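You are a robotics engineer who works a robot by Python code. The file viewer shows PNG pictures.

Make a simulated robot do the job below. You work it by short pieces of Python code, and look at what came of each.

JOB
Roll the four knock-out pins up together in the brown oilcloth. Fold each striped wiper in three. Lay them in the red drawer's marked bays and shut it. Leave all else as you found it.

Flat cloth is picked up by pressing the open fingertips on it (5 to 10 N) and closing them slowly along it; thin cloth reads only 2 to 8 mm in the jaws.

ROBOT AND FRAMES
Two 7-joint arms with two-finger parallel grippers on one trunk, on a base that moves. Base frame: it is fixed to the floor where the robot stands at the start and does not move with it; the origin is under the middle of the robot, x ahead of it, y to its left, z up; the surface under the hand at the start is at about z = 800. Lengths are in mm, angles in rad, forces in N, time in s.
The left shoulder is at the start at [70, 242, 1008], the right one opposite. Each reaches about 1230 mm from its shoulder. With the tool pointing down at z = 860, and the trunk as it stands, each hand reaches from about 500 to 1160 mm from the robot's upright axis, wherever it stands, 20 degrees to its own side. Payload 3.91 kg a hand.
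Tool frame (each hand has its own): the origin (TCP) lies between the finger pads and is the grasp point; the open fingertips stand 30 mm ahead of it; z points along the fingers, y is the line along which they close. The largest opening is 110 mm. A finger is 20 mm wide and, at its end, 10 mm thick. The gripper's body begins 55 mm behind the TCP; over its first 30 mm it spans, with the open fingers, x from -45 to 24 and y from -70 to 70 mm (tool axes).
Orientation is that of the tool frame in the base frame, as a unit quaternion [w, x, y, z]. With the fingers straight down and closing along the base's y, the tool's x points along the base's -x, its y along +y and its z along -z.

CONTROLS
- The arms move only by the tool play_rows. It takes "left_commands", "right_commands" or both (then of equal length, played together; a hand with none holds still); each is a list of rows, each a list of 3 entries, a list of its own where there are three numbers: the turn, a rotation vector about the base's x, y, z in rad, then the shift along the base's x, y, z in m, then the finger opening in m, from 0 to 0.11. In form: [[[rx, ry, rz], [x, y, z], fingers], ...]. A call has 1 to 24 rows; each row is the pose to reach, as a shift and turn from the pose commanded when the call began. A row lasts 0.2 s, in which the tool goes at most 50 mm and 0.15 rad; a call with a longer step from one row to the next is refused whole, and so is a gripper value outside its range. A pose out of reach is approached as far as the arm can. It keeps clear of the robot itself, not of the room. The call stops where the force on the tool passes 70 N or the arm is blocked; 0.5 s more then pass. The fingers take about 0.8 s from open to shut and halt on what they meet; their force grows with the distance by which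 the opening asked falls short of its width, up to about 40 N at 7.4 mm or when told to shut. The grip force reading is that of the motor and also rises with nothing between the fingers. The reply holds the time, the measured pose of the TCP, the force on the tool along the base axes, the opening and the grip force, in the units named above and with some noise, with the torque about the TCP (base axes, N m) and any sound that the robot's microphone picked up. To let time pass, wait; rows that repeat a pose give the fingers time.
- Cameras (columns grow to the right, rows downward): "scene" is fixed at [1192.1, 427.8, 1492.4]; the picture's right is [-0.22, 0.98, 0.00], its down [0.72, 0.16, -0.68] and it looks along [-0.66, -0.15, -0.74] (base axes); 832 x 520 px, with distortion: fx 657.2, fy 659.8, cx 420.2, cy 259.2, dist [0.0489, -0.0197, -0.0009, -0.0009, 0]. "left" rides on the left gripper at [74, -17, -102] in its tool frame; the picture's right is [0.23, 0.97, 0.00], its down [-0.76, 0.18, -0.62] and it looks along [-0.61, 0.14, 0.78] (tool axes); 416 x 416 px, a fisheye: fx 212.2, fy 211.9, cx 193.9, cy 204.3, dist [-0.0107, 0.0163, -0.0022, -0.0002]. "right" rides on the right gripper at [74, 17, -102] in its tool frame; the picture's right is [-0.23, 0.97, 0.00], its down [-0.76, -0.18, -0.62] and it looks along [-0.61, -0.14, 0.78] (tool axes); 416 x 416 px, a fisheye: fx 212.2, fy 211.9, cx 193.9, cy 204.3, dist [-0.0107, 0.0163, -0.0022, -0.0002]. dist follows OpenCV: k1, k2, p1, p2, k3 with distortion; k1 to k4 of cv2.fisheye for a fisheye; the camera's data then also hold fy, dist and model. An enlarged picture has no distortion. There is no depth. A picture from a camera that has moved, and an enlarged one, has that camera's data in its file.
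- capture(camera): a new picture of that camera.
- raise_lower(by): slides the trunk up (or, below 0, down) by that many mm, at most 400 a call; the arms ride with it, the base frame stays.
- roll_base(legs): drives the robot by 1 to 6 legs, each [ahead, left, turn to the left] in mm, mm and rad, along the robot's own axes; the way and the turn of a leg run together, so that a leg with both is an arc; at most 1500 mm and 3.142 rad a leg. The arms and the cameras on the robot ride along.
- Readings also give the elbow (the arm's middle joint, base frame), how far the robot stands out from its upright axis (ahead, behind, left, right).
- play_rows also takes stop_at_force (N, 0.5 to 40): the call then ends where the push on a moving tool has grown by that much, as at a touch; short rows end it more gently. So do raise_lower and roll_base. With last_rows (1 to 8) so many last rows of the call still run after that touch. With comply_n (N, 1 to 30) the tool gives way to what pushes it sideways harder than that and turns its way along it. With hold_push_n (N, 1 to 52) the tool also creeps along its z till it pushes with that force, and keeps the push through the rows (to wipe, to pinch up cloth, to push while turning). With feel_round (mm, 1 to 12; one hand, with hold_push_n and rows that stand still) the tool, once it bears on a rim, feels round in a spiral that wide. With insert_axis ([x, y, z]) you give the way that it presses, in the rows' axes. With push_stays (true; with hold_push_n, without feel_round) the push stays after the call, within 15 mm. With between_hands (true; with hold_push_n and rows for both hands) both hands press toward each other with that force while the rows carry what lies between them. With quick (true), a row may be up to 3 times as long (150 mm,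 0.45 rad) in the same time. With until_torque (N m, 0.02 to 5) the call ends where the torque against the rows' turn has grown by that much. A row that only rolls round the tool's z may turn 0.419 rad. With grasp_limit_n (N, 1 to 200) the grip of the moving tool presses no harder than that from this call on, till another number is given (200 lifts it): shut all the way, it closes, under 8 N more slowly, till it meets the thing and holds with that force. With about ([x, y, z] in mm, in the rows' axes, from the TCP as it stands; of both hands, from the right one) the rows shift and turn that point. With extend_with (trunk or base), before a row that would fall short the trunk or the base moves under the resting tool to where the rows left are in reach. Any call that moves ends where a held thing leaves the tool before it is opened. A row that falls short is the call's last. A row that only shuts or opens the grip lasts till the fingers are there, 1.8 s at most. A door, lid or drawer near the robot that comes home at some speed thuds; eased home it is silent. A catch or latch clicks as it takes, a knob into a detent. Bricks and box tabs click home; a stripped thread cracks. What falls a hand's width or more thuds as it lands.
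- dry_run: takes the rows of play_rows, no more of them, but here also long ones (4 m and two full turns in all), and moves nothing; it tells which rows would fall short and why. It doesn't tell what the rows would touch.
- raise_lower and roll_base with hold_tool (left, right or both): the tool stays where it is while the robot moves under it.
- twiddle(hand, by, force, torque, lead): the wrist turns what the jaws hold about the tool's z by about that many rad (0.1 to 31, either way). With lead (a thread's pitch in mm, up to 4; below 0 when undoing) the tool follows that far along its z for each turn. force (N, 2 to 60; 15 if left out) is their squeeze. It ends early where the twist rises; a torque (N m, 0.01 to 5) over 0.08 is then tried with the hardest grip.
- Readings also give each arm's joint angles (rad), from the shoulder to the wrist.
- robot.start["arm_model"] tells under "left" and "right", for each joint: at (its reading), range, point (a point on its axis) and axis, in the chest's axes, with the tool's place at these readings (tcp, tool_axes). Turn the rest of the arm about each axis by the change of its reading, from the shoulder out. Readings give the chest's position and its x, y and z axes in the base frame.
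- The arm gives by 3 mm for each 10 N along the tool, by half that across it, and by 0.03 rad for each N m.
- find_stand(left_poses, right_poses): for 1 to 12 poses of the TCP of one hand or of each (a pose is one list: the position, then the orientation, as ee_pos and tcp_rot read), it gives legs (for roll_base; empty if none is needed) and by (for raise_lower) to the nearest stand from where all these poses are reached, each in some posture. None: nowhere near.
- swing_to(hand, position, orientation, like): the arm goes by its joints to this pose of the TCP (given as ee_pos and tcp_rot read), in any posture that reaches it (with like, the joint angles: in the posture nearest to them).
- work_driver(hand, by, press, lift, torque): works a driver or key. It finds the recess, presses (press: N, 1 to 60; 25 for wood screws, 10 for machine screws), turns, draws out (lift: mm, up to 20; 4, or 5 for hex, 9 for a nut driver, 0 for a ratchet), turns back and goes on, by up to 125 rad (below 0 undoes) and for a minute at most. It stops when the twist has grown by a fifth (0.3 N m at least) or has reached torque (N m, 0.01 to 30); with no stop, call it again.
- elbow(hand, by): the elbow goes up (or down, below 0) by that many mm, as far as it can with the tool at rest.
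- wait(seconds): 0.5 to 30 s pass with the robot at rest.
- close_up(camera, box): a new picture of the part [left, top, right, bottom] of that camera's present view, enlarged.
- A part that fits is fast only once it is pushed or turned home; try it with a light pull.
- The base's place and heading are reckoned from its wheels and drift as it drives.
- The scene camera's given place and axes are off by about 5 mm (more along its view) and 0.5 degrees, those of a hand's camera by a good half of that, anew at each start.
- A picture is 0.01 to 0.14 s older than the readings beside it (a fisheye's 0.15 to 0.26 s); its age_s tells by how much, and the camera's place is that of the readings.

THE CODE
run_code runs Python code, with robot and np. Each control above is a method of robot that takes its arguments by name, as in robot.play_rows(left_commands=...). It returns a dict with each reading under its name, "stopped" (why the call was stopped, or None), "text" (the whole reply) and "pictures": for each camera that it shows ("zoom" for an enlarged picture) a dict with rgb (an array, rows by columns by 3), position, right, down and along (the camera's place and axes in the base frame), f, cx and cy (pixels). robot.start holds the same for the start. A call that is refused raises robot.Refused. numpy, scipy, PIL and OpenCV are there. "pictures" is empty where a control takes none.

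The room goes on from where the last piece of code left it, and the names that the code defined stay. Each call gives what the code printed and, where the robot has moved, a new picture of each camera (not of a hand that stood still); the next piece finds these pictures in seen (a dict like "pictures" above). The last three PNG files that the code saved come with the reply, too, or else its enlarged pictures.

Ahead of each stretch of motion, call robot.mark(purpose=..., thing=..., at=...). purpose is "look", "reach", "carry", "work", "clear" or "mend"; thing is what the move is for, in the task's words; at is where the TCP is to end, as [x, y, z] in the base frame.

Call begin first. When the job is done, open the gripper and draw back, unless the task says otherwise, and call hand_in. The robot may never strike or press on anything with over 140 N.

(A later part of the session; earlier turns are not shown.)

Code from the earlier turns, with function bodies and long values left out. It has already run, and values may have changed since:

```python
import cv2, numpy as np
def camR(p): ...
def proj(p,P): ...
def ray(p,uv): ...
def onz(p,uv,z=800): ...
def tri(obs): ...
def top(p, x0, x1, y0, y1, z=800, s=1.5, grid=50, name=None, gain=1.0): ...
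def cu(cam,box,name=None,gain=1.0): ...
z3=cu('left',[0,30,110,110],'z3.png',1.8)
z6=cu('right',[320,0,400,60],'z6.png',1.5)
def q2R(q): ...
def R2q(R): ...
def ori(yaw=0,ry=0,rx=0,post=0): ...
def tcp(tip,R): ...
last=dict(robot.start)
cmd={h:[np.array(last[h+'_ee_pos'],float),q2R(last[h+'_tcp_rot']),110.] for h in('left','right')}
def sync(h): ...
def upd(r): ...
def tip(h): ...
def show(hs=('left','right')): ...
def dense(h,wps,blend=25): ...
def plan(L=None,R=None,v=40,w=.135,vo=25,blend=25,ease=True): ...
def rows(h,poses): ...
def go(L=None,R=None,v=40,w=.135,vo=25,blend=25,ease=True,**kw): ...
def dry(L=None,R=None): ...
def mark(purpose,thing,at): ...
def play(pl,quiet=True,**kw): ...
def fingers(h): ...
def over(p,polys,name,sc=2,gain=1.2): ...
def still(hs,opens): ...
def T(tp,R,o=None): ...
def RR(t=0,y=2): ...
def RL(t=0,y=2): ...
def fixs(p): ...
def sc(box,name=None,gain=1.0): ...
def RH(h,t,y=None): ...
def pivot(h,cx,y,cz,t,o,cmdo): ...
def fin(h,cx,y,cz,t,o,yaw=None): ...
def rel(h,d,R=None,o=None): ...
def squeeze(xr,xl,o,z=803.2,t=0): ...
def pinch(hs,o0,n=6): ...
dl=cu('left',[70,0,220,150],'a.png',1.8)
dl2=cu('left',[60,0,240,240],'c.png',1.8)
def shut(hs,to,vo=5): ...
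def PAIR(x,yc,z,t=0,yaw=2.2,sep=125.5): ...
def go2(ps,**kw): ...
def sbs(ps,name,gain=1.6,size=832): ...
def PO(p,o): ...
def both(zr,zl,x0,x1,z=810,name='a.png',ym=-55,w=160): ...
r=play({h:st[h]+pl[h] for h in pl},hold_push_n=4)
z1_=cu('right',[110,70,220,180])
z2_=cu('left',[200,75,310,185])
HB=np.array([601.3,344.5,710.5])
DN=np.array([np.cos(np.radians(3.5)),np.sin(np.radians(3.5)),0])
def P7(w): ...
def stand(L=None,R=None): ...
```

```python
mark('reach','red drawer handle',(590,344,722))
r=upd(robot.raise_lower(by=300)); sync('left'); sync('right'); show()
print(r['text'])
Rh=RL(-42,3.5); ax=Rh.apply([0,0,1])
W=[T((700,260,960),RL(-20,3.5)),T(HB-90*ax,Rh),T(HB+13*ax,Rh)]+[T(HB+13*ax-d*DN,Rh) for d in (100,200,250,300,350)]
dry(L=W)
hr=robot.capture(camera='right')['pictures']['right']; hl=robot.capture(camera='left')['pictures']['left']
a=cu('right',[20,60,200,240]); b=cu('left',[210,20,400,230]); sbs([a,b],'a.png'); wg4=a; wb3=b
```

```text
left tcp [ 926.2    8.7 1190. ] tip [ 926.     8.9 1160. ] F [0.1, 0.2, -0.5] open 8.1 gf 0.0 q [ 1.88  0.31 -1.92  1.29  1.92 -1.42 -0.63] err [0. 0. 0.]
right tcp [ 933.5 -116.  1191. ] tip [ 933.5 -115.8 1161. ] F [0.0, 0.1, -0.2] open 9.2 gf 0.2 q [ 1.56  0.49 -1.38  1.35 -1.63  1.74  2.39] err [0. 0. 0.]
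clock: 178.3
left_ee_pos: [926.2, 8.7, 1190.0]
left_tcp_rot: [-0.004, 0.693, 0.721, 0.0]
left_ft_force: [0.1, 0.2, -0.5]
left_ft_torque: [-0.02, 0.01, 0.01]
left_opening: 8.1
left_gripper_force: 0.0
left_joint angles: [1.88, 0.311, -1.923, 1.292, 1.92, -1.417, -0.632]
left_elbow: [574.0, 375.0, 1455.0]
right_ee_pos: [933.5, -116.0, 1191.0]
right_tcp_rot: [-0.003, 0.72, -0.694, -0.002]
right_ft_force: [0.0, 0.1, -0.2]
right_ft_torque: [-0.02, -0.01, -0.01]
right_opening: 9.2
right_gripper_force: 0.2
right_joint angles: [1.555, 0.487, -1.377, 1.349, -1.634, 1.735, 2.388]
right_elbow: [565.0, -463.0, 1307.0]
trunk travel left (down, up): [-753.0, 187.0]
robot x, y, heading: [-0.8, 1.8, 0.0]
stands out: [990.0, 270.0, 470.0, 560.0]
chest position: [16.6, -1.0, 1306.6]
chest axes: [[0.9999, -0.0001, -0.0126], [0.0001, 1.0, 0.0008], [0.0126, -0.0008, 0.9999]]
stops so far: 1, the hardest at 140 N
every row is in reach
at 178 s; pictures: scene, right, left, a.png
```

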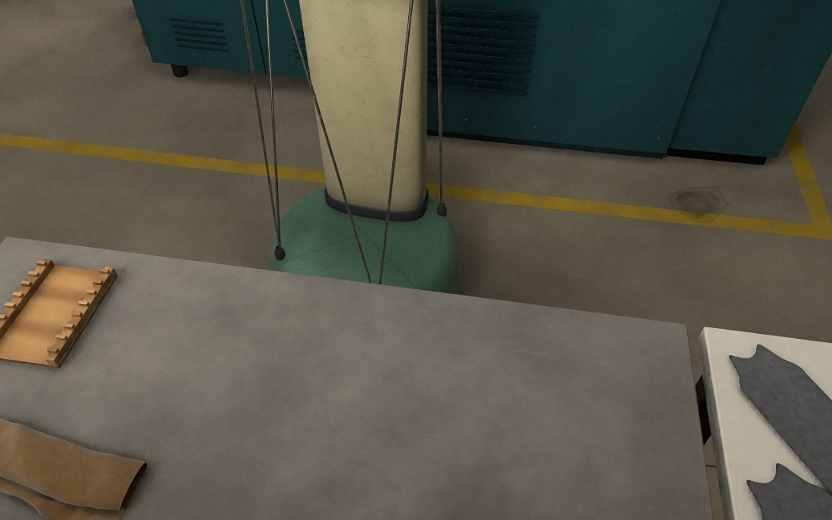

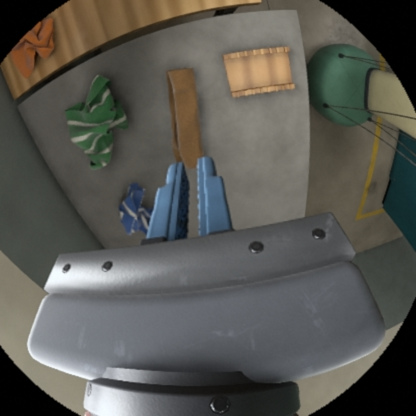

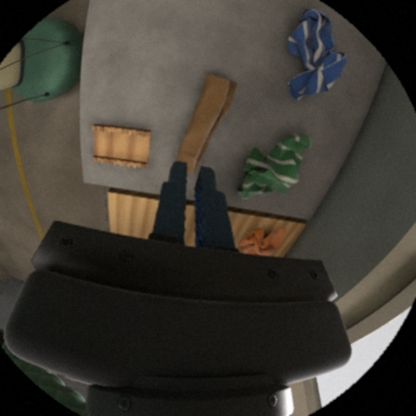

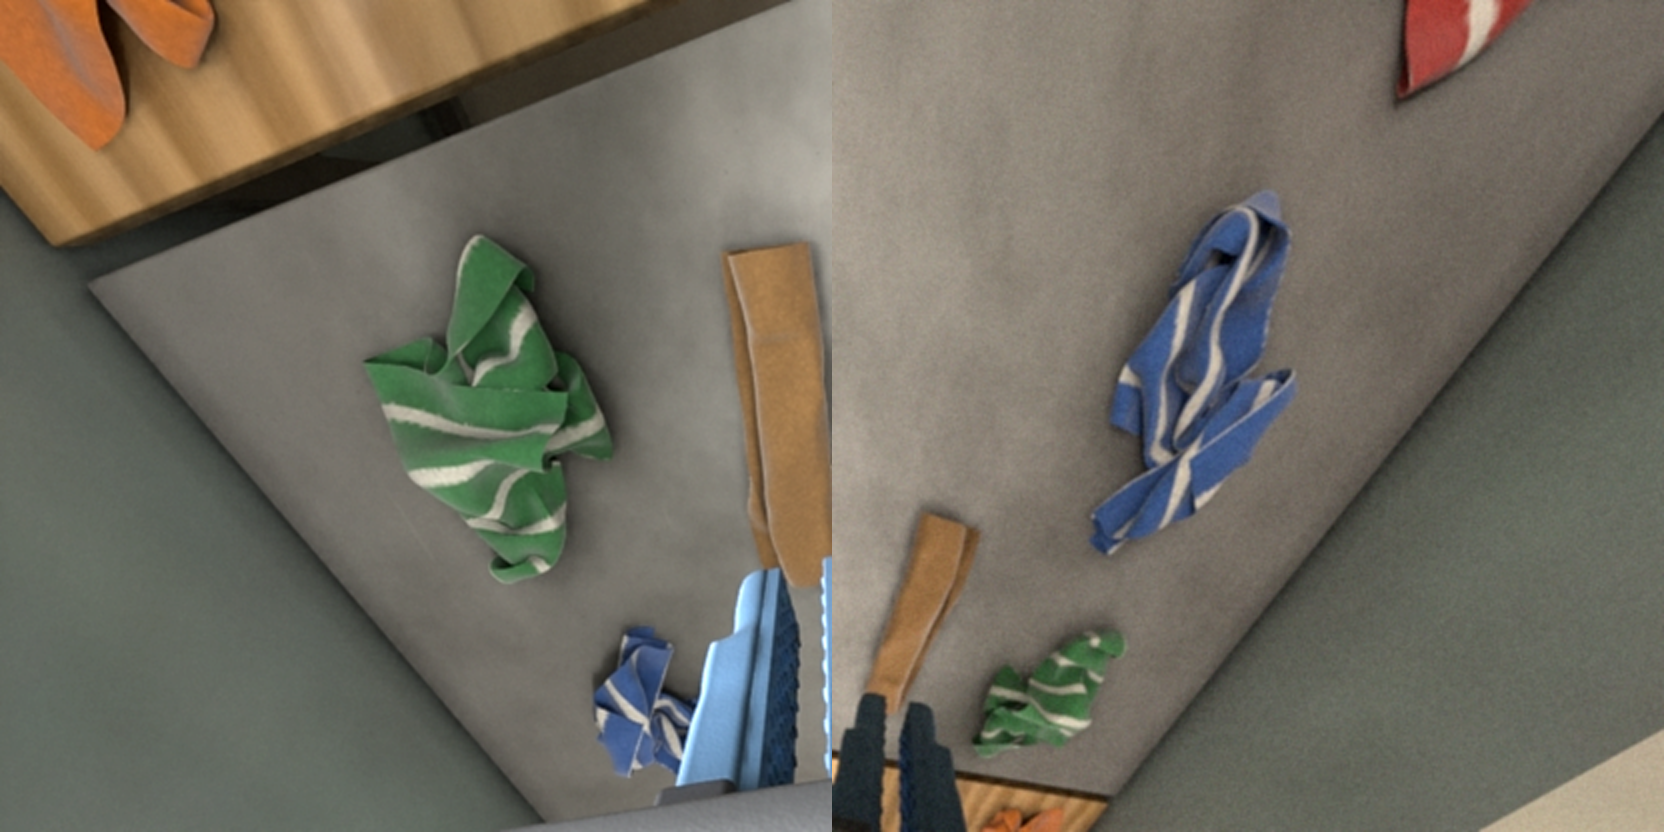

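```python
go(L=[T((680,270,960),RL(-22,3.5),25),T(HB-100*ax+[0,0,15],Rh,32),T(HB-35*ax,Rh,32)],v=[45,45,25],blend=50)
show(['left']); print(last['left_elbow'])
zl=cu('left',[80,30,300,250]); over(zl,fingers('left')+[np.array([[605.7,280,711.8],[596.9,409,709.1]])],'a.png',gain=1.8)
```

```text
left tcp [557.1 342.4 758.8] tip [577.2 343.5 736.5] F [0.2, 0.3, -0.5] open 30.3 gf 0.0 q [ 1.22  1.13 -2.16  2.19 -0.07 -1.05  0.32] err [-0.8  0.6 -0. ]
[304.0, 719.0, 1201.0]
at 183 s; pictures: scene, left, a.png
```

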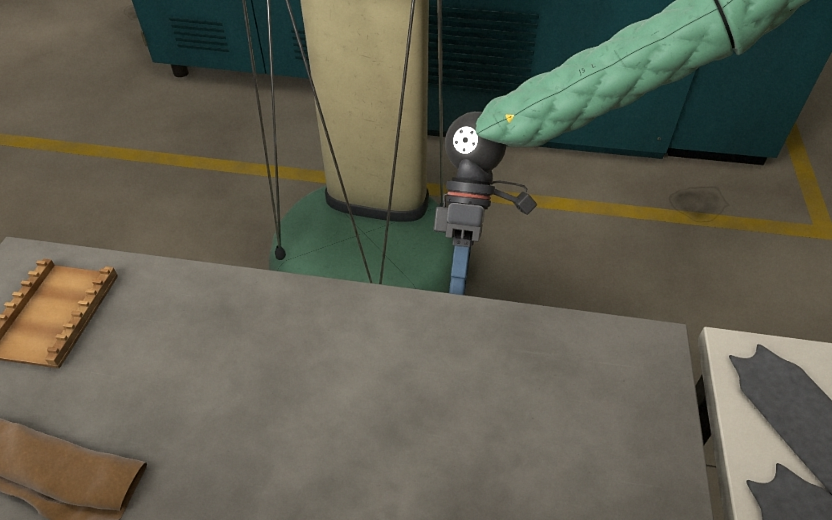

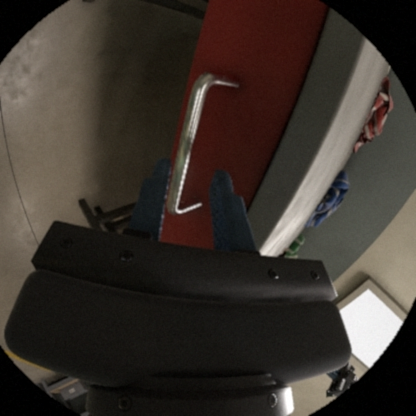

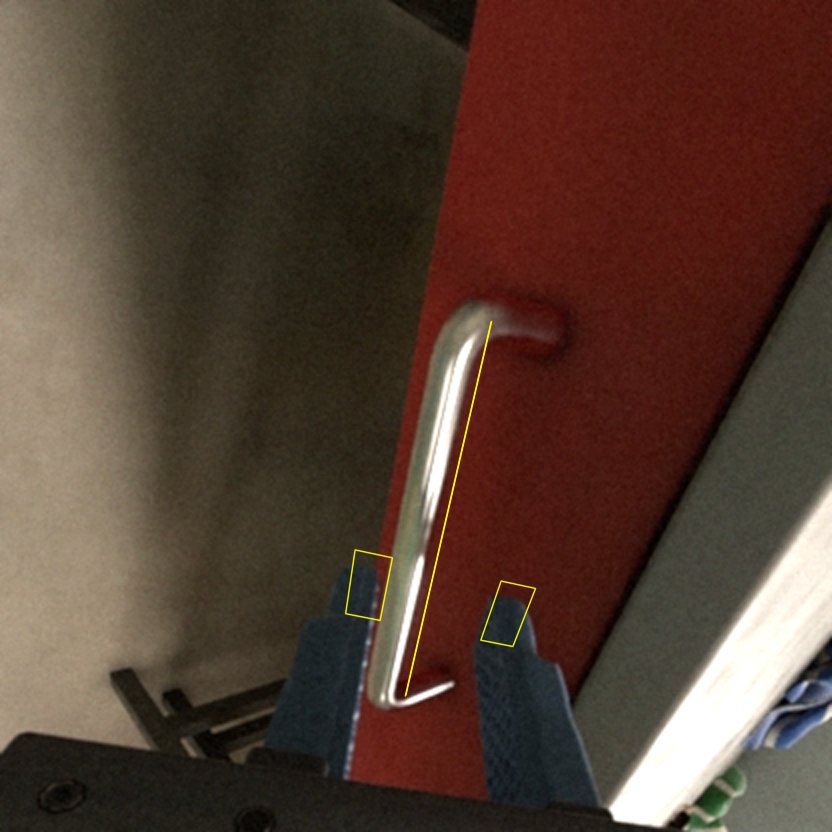

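```python
def fixl(p):
    q=dict(p); q['position']=np.array(p['position'])+2.3*np.array(p['right'])-0.8*np.array(p['down']); return q
def lc(box,name=None,gain=1.0): return fixl(cu('left',box,name,gain))
def rc(box,name=None,gain=1.0): return cu('right',box,name,gain)
HB=np.array([599.0,344.5,708.3])
go(L=[T(HB+13*ax,Rh,32)],v=20)
go(L=[(None,None,0)],vo=200,grasp_limit_n=40)
show(['left'])
mark('work','open the red drawer to see its bays',tcp(HB+13*ax-300*DN,Rh))
r=go(L=[rel('left',-30*DN)],v=6,ease=False,stop_at_force=25)
show(['left'])
```

```text
left tcp [585.8 344.1 719.9] tip [605.9 345.2 697.6] F [-2.4, -0.3, -0.7] open 11.8 gf 40.3 q [ 1.2   1.07 -2.16  2.09 -0.08 -1.    0.36] err [-1.8  0.3 -1. ]
left tcp [558.  342.4 719.8] tip [578.1 343.5 697.6] F [1.5, 0.9, -0.9] open 11.8 gf 40.8 q [ 1.17  1.09 -2.16  2.13 -0.12 -1.03  0.38] err [ 0.3  0.4 -1.1]
at 187 s; pictures: scene, left
```

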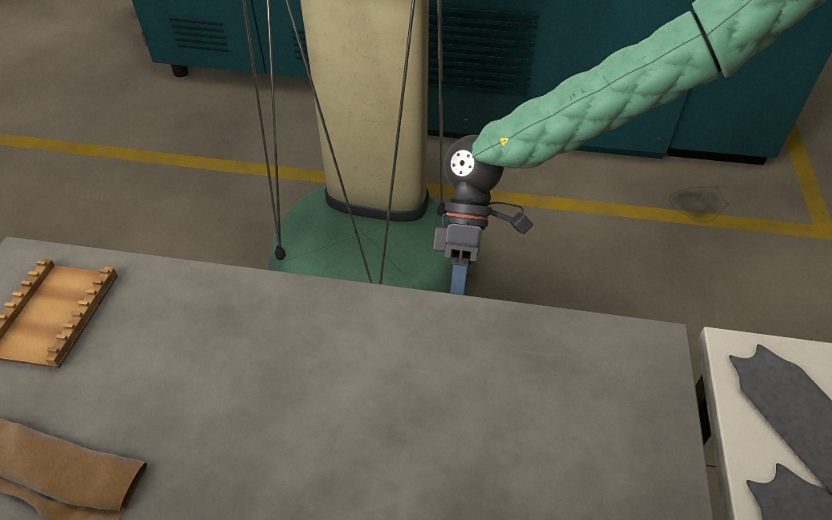

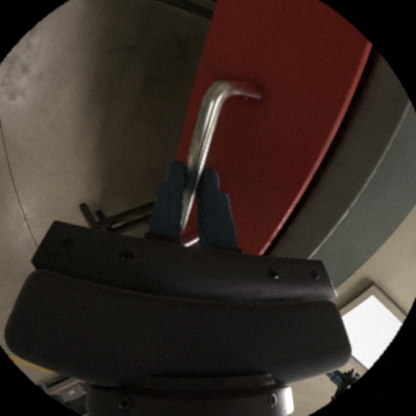

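```python
r=go(L=[rel('left',-210*DN)],v=22,comply_n=12)
show(['left']); print(last['left_elbow'])
zs=sc([240,140,680,340],'a.png',1.5)
```

```text
left tcp [348.6 329.1 719.9] tip [368.8 330.2 697.8] F [2.9, -1.5, -1.1] open 11.8 gf 40.3 q [ 0.87  1.2  -2.2   2.35 -0.48 -1.27  0.46] err [0. 0. 0.]
[229.0, 734.0, 1145.0]
at 190 s; pictures: scene, left, a.png
```

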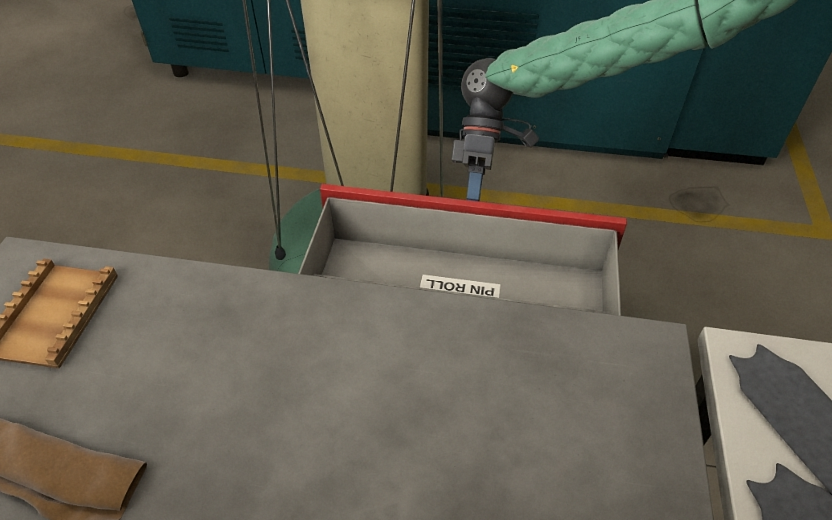

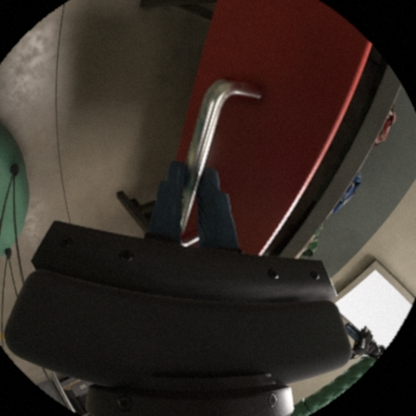

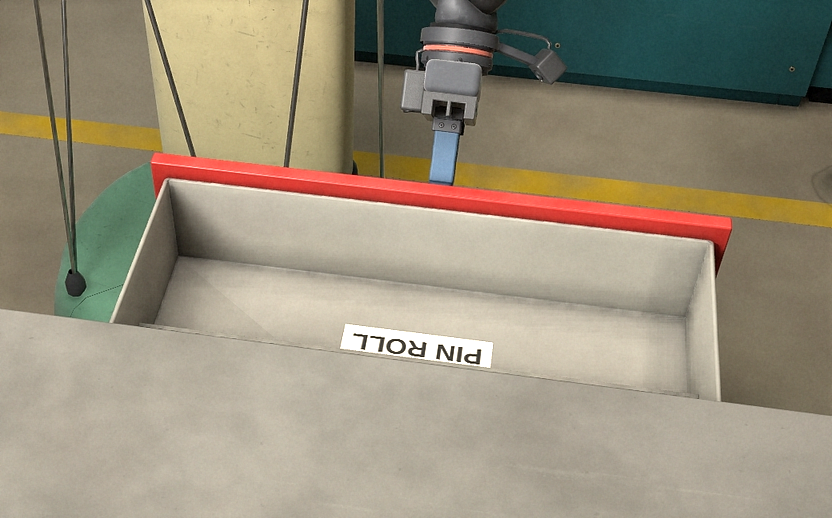

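```python
r=go(L=[rel('left',-110*DN)],v=5,ease=False,stop_at_force=14)
show(['left']); print(last['left_elbow'],last['stands out'])
zs=sc([240,100,680,340],'a.png',1.5)
```

```text
left tcp [239.  322.2 720. ] tip [259.1 323.2 697.8] F [2.8, -3.8, -1.9] open 11.8 gf 40.7 q [ 0.59  1.22 -2.14  2.39 -0.69 -1.37  0.48] err [ 0.2 -0.2  0.1]
[173.0, 739.0, 1118.0] [990.0, 270.0, 830.0, 550.0]
at 194 s; pictures: scene, left, a.png
```

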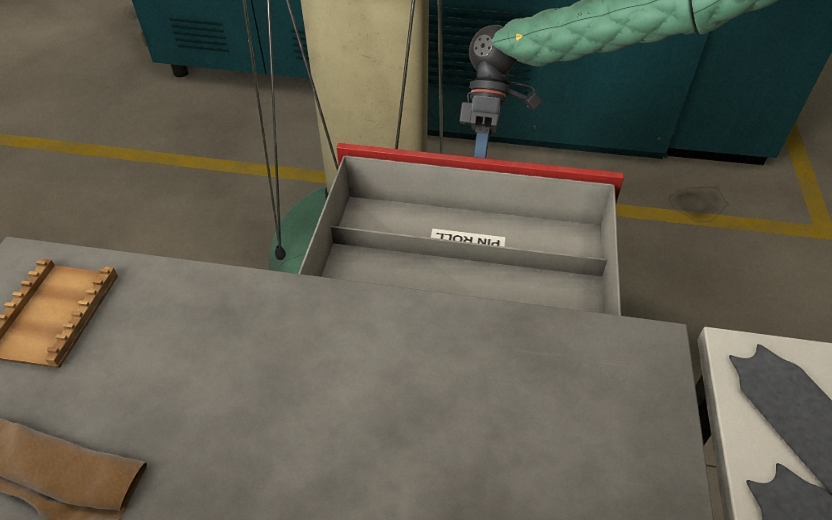

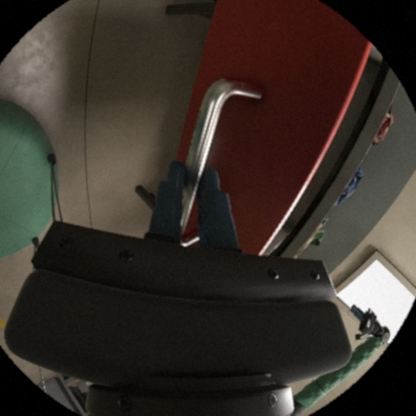

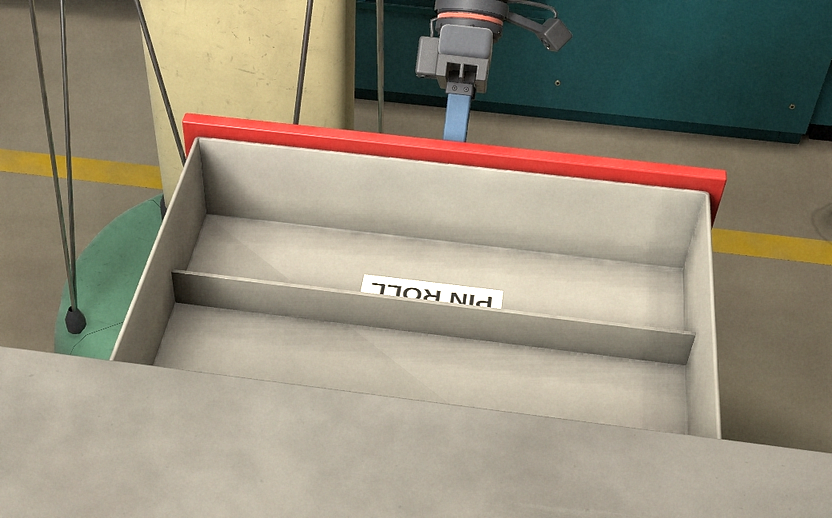

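```python
mark('look','wiper bay in the red drawer',(610,110,1080))
go(R=[((610,110,1080),ori(80),60)],v=45)
show(['right']); print(last['right_elbow'])
zr=rc([70,40,350,260],'a.png',1.6)
dr1=zr
top(zr,250,700,50,620,z=665,s=2,name='b.png',gain=1.6)
top(zs,250,700,50,620,z=665,s=2,name='c.png',gain=1.6); ds1=zs
```

```text
right tcp [ 695.8   49.9 1110.3] tip [ 695.8   50.  1080.3] F [0.0, -0.2, 0.0] open 47.7 gf 0.1 q [ 1.12  0.33 -1.04  1.86 -1.91  2.02  3.02] err [ 85.8 -60.1  30.3]
[549.0, -389.0, 1099.0]
at 198 s; pictures: scene, right, a.png, b.png, c.png
```

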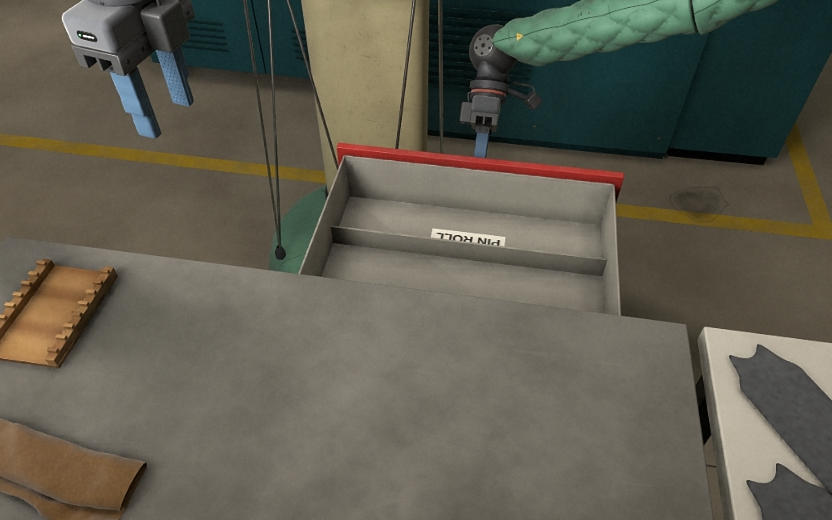

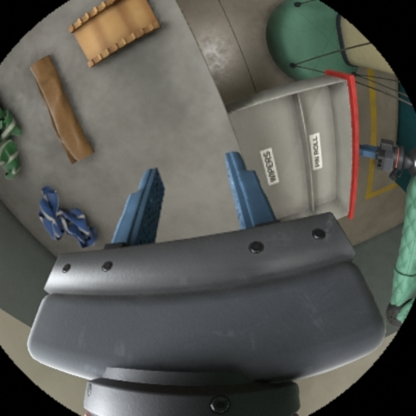

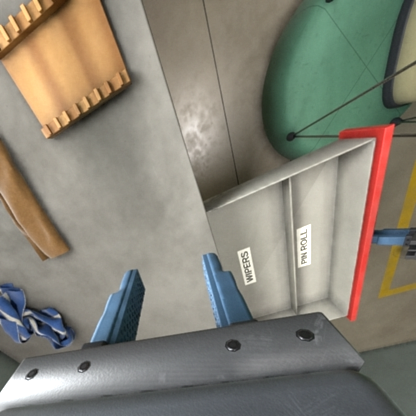

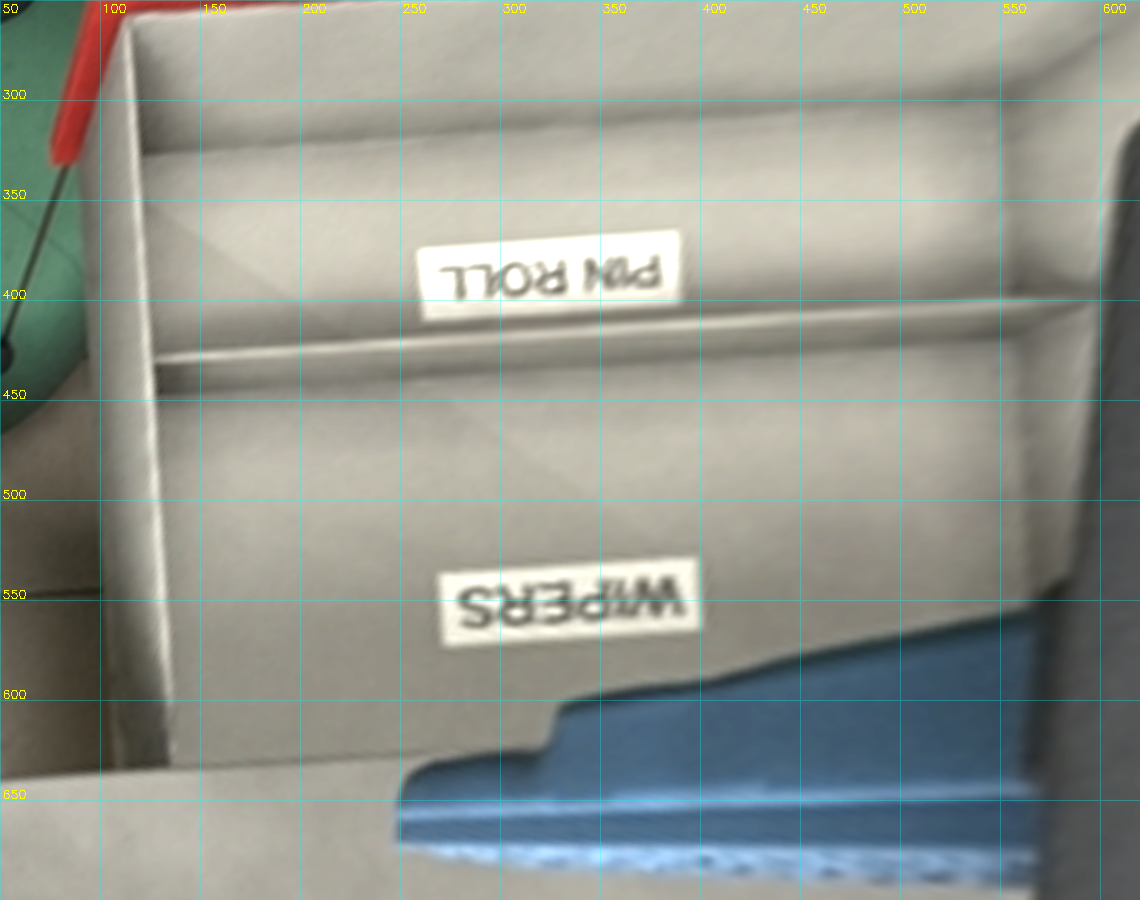

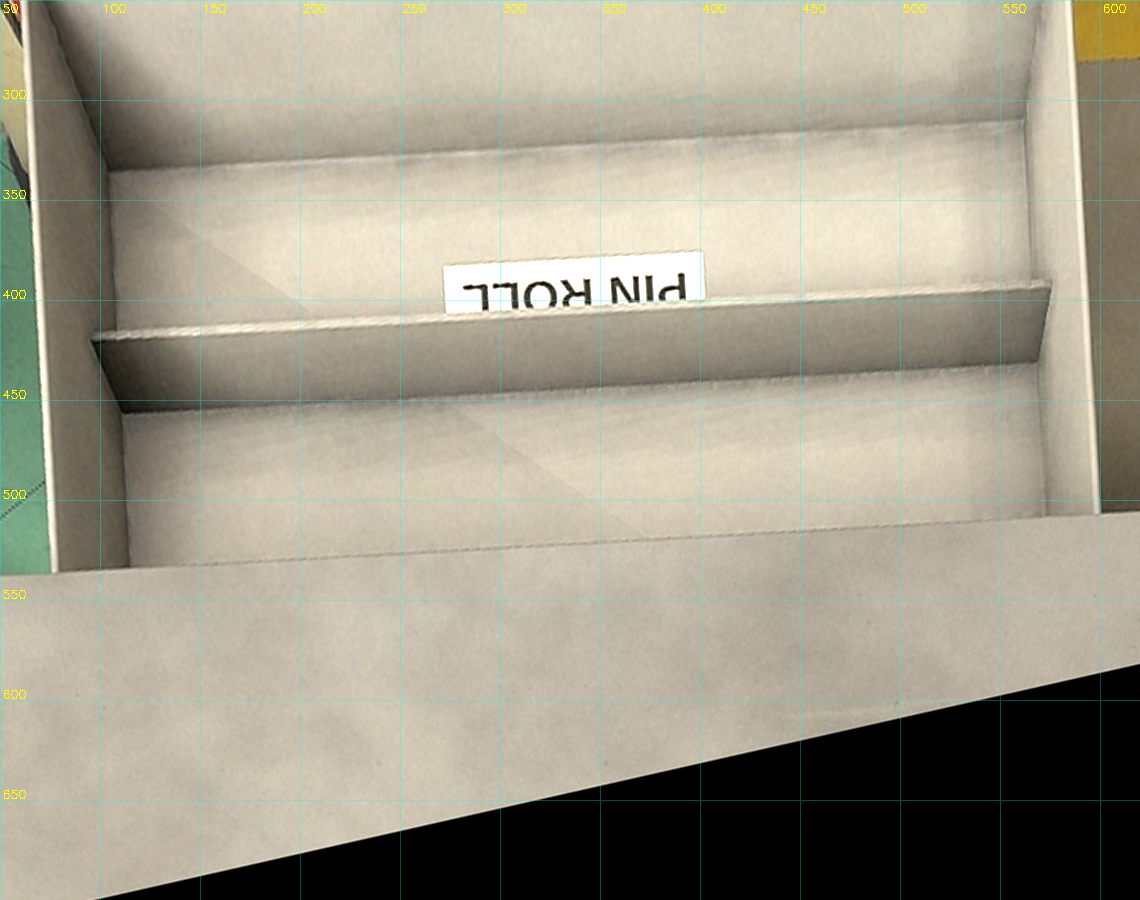

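```python
sync('right'); cmd['right'][2]=48
def play(pl,quiet=True,**kw):
    n=len(list(pl.values())[0]); k=int(np.ceil(n/24))
    if k==1 and n>1 and any(np.linalg.norm(np.diff([r[0] for r in rows(h,ps)],axis=0),axis=1).max()>1 for h,ps in pl.items()): k=2
    b=np.linspace(0,n,k+1).round().astype(int)
    for i in range(k):
        a={h+'_commands':rows(h,ps[b[i]:b[i+1]]) for h,ps in pl.items()}
        r=upd(robot.play_rows(**a,**kw))
        for h,ps in pl.items(): cmd[h]=[ps[b[i+1]-1][0].copy(),ps[b[i+1]-1][1],ps[b[i+1]-1][2]]
        if not quiet: print(r['text'])
        for ln in r['text'].split('\n'):
            if 'heard' in ln or 'short' in ln: print('  >>',ln)
        far=[h for h in pl if np.linalg.norm(np.array(last[h+'_ee_pos'])-cmd[h][0])>12]
        if r['stopped'] or far or 'hold_push_n' in kw or 'comply_n' in kw:
            for h in pl: sync(h)
        if r['stopped']: print('stopped:',r['stopped']); break
        if far and 'hold_push_n' not in kw and 'comply_n' not in kw: print('OFF TARGET',far); r['stopped']='off target'; break
    return r
p_open=np.array(last['left_ee_pos']); p_shut=np.array([587.6,344.1,720.0])
print(np.degrees(np.arctan2(*(p_shut-p_open)[[1,0]])))
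mark('work','shut the red drawer again',p_shut)
r=go(L=[(p_shut-18*DN,)],v=28,comply_n=12)
r=go(L=[(p_shut-1*DN,)],v=4,ease=False,stop_at_force=8)
show(['left'])
mark('clear','red drawer handle',(560,400,1000))
go(L=[(None,None,34)],vo=200)
go(L=[T(HB-60*ax,Rh,34),T((530,380,900),RL(-20,3.5),34),T((700,500,1030),ori(-45),40)],v=[25,45,45],blend=50)
show()
```

```text
3.5865433408236194
  >> heard: thud
left tcp [585.4 344.2 720.3] tip [605.4 345.3 697.9] F [-3.1, -2.5, -0.4] open 11.8 gf 40.2 q [ 0.9   1.13 -1.79  2.08 -0.04 -0.99  0.17] err [-1.2  0.2  0.3]
left tcp [ 700.3  500.9 1061.8] tip [ 700.4  501.1 1031.8] F [0.5, 0.0, -0.2] open 39.6 gf 0.1 q [ 1.45  1.28 -1.52  1.89  1.5  -1.52 -0.18] err [0.3 0.9 1.8]
right tcp [ 695.4   50.1 1110.4] tip [ 695.4   50.2 1080.4] F [0.1, -0.2, -0.1] open 47.7 gf 0.0 q [ 1.13  0.33 -1.04  1.87 -1.91  2.02  3.03] err [-0.4  0.2  0.1]
at 207 s; pictures: scene, left
```

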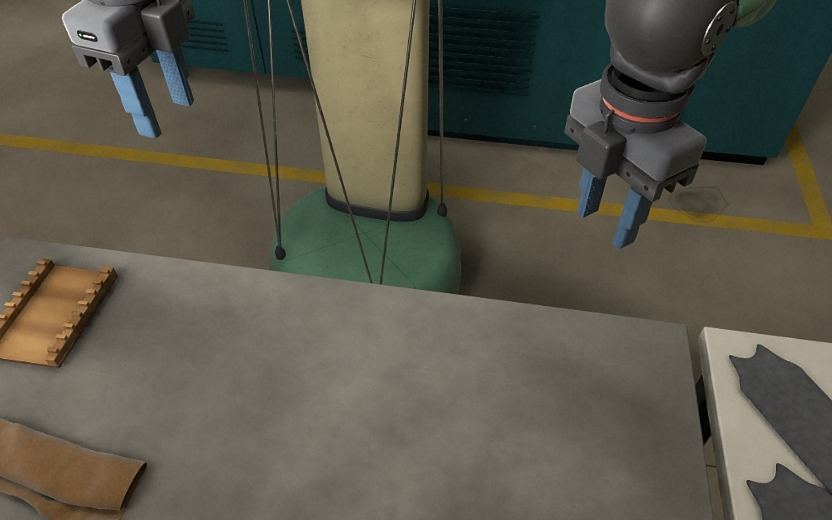

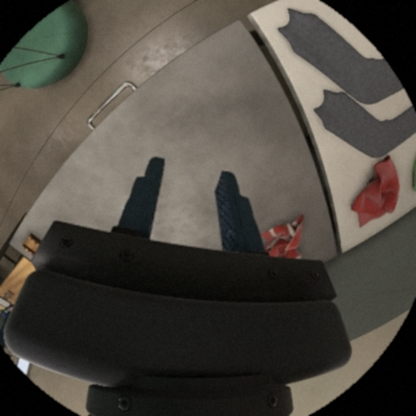

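```python
a=lc([330,110,416,250]); b=rc([0,60,130,260]); sbs([a,b],'a.png',1.8)
L_=[T((680,360,802),ori(-45)),T((680,630,802),ori(-45)),T((1250,540,810),ori(-45)),T((1200,260,810),ori(-45)),T((1050,360,1150),ori(-45))]
R_=[T((680,130,802),ori(45)),T((680,400,802),ori(45)),T((1200,-130,810),ori(45)),T((1280,200,810),ori(45)),T((1120,450,810),ori(45))]
stand(L=L_,R=R_)
```

```text
{'text': 'legs: [[525.0, 150.0, 0.0]]\nby: 100.0', 'legs': [[525.0, 150.0, 0.0]], 'by': 100.0}
at 207 s; pictures: scene, a.png
```

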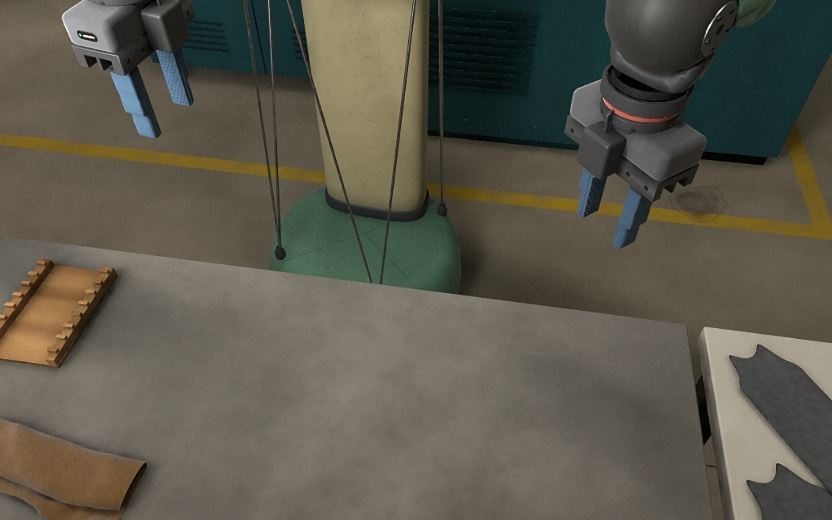

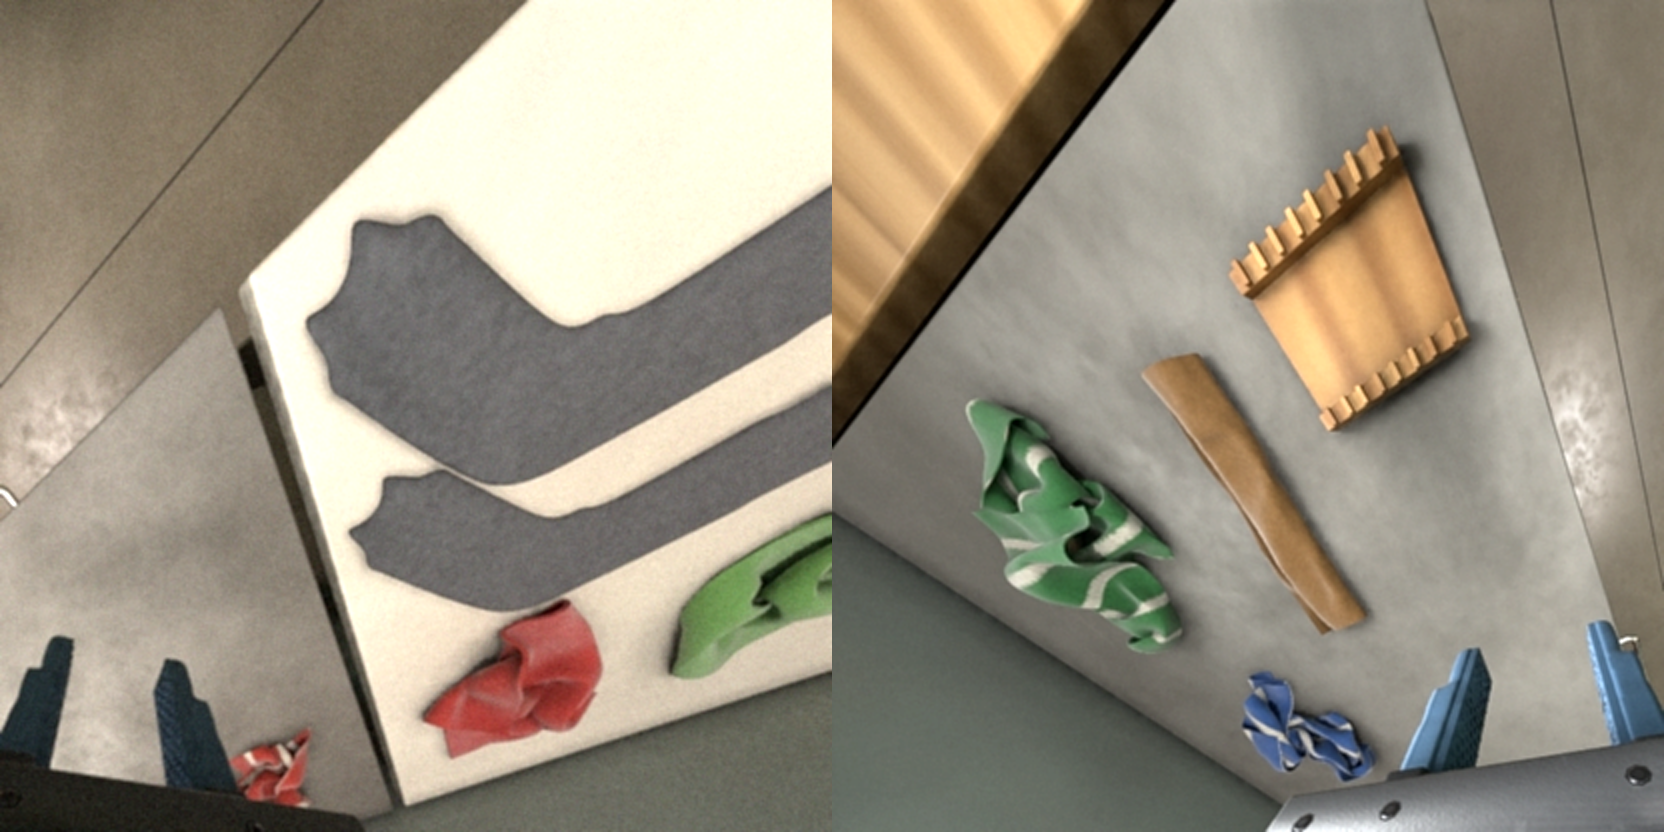

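```python
mark('reach','red striped wiper',(965,780,1062))
r=upd(robot.roll_base(legs=[[260,290,0]])); sync('left'); sync('right'); print(r['text'])
```

```text
clock: 210.5
left_ee_pos: [956.4, 789.1, 1060.3]
left_tcp_rot: [0.0, 0.386, 0.923, 0.004]
left_ft_force: [0.2, 0.3, -0.5]
left_ft_torque: [-0.04, 0.03, 0.01]
left_opening: 39.6
left_gripper_force: 0.0
left_joint angles: [1.452, 1.281, -1.518, 1.892, 1.503, -1.518, -0.182]
left_elbow: [514.0, 1038.0, 1286.0]
right_ee_pos: [951.4, 338.7, 1109.6]
right_tcp_rot: [0.001, -0.666, 0.746, 0.001]
right_ft_force: [0.0, -0.5, 0.1]
right_ft_torque: [0.06, -0.01, 0.0]
right_opening: 47.7
right_gripper_force: 0.1
right_joint angles: [1.126, 0.333, -1.04, 1.871, -1.909, 2.019, 3.028]
right_elbow: [804.0, -101.0, 1098.0]
trunk travel left (down, up): [-751.0, 189.0]
robot x, y, heading: [255.7, 289.3, 0.004]
stands out: [760.0, 270.0, 840.0, 470.0]
chest position: [267.9, 292.8, 1305.3]
chest axes: [[1.0, 0.0002, -0.0096], [-0.0003, 1.0, -0.0041], [0.0096, 0.0041, 0.9999]]
stops so far: 1, the hardest at 140 N
at 211 s; pictures: scene, right, left
```

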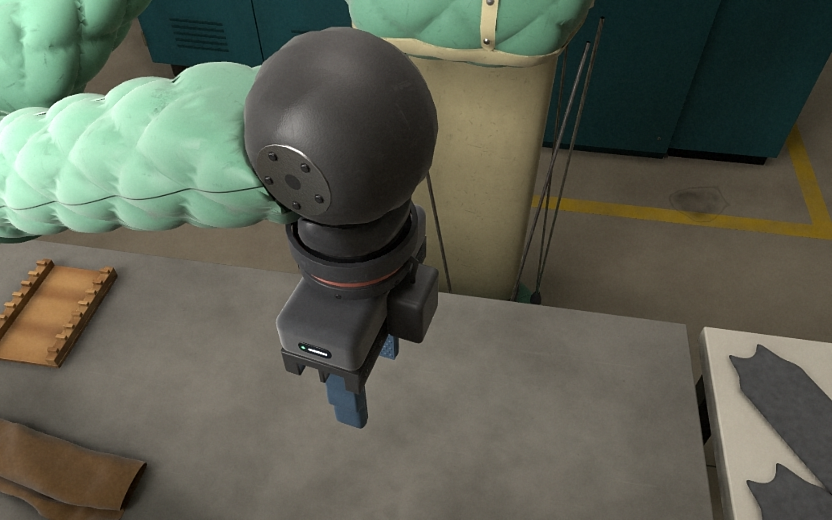

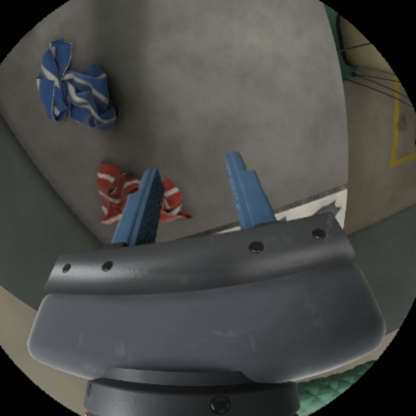

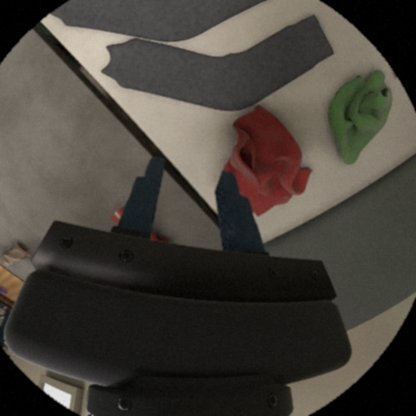

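```python
zs=sc([280,300,440,440]); over(zs,fingers('right'),'b.png',sc=1)
wb4=rc([25,30,130,140]); wr1=rc([85,145,200,245]); sbs([wb4,wr1],'a.png',1.6)
full=robot.capture(camera='right')['pictures']['right']
top(full,600,1420,0,700,z=805,s=1.4,name='c.png',gain=1.5)
```

```text
at 211 s; pictures: b.png, a.png, c.png
```

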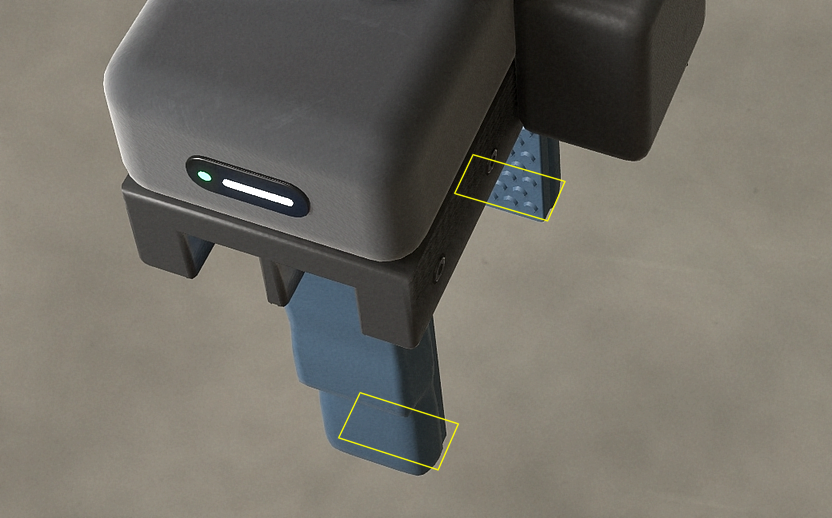

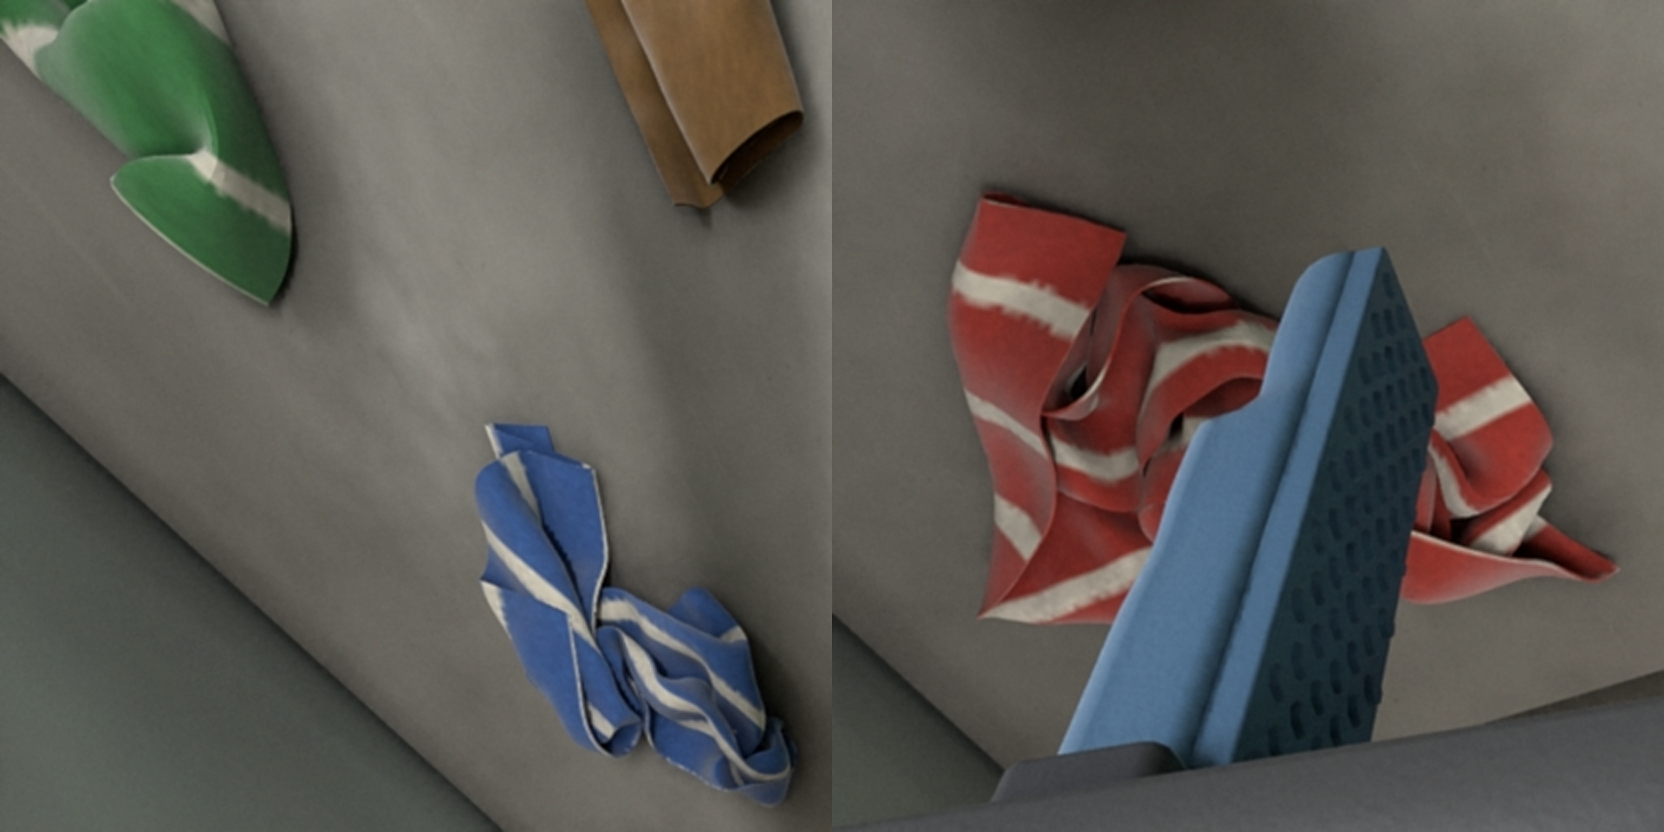

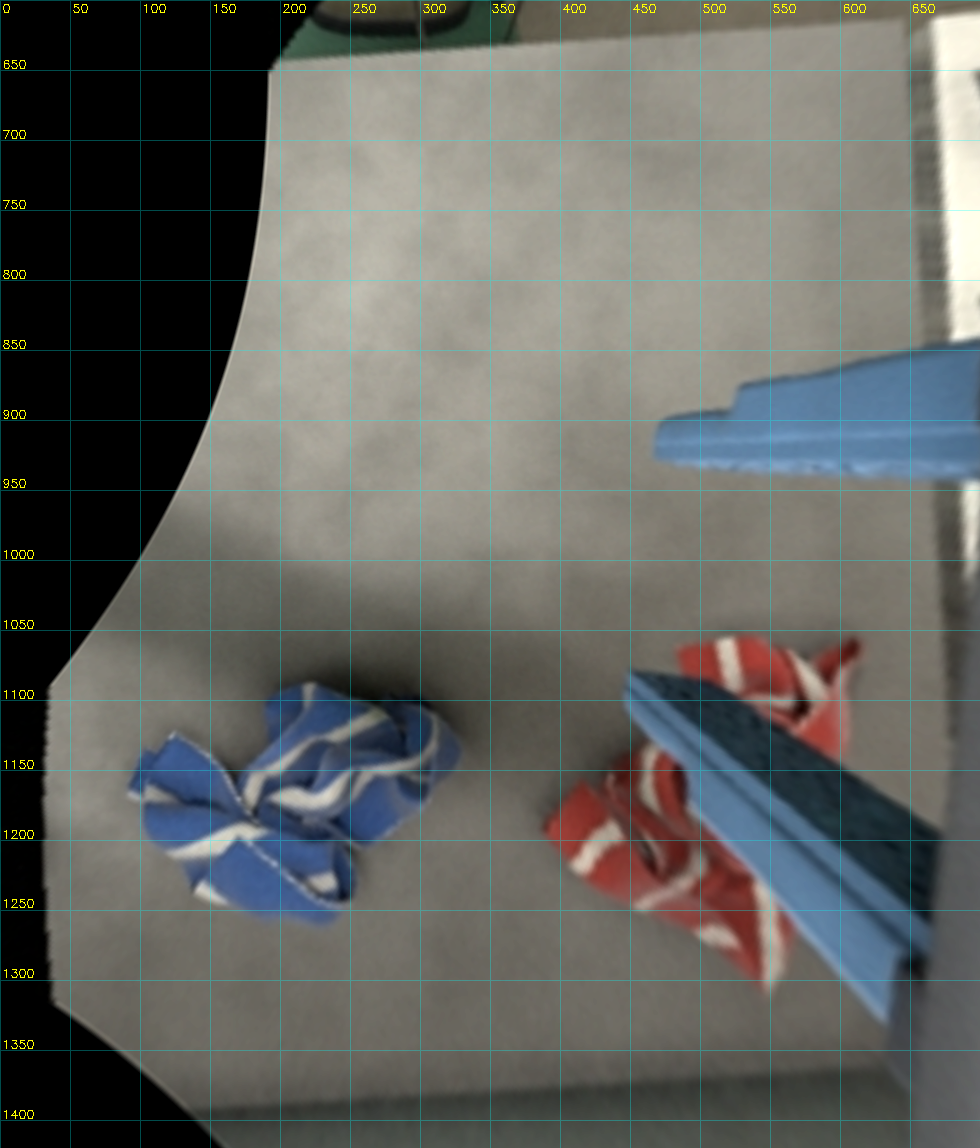

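```python
mark('reach','red striped wiper',(1130,350,1000))
try:
    r=upd(robot.swing_to(hand='right',position=[1110.,340.,990.],orientation=R2q(ori(75)),like=[1.35,0.3,-1.3,1.4,1.4,-1.7,-0.3]))
    sync('right'); print(r['text'])
except robot.Refused as e: print('refused',e)
```

```text
clock: 217.0
left_ee_pos: [955.8, 788.3, 1061.2]
left_tcp_rot: [0.0, 0.386, 0.923, 0.005]
left_ft_force: [0.7, 0.1, -0.1]
left_ft_torque: [-0.01, 0.08, 0.01]
left_opening: 39.6
left_gripper_force: 0.1
left_joint angles: [1.452, 1.283, -1.518, 1.894, 1.501, -1.518, -0.18]
left_elbow: [513.0, 1038.1, 1286.0]
right_ee_pos: [1109.6, 339.3, 990.1]
right_tcp_rot: [0.002, -0.608, 0.794, -0.001]
right_ft_force: [-0.1, 0.1, -0.1]
right_ft_torque: [0.0, -0.01, 0.01]
right_opening: 47.7
right_gripper_force: 0.1
right_joint angles: [1.262, 0.312, -1.337, 1.435, 1.251, -1.649, -0.234]
right_elbow: [829.0, -87.0, 1155.0]
trunk travel left (down, up): [-751.0, 189.0]
robot x, y, heading: [255.6, 289.1, 0.004]
stands out: [920.0, 270.0, 840.0, 460.0]
chest position: [268.0, 292.2, 1306.0]
chest axes: [[1.0, 0.0001, -0.0098], [-0.0001, 1.0, -0.0038], [0.0098, 0.0038, 0.9999]]
stops so far: 1, the hardest at 140 N
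at 217 s; pictures: scene, right
```

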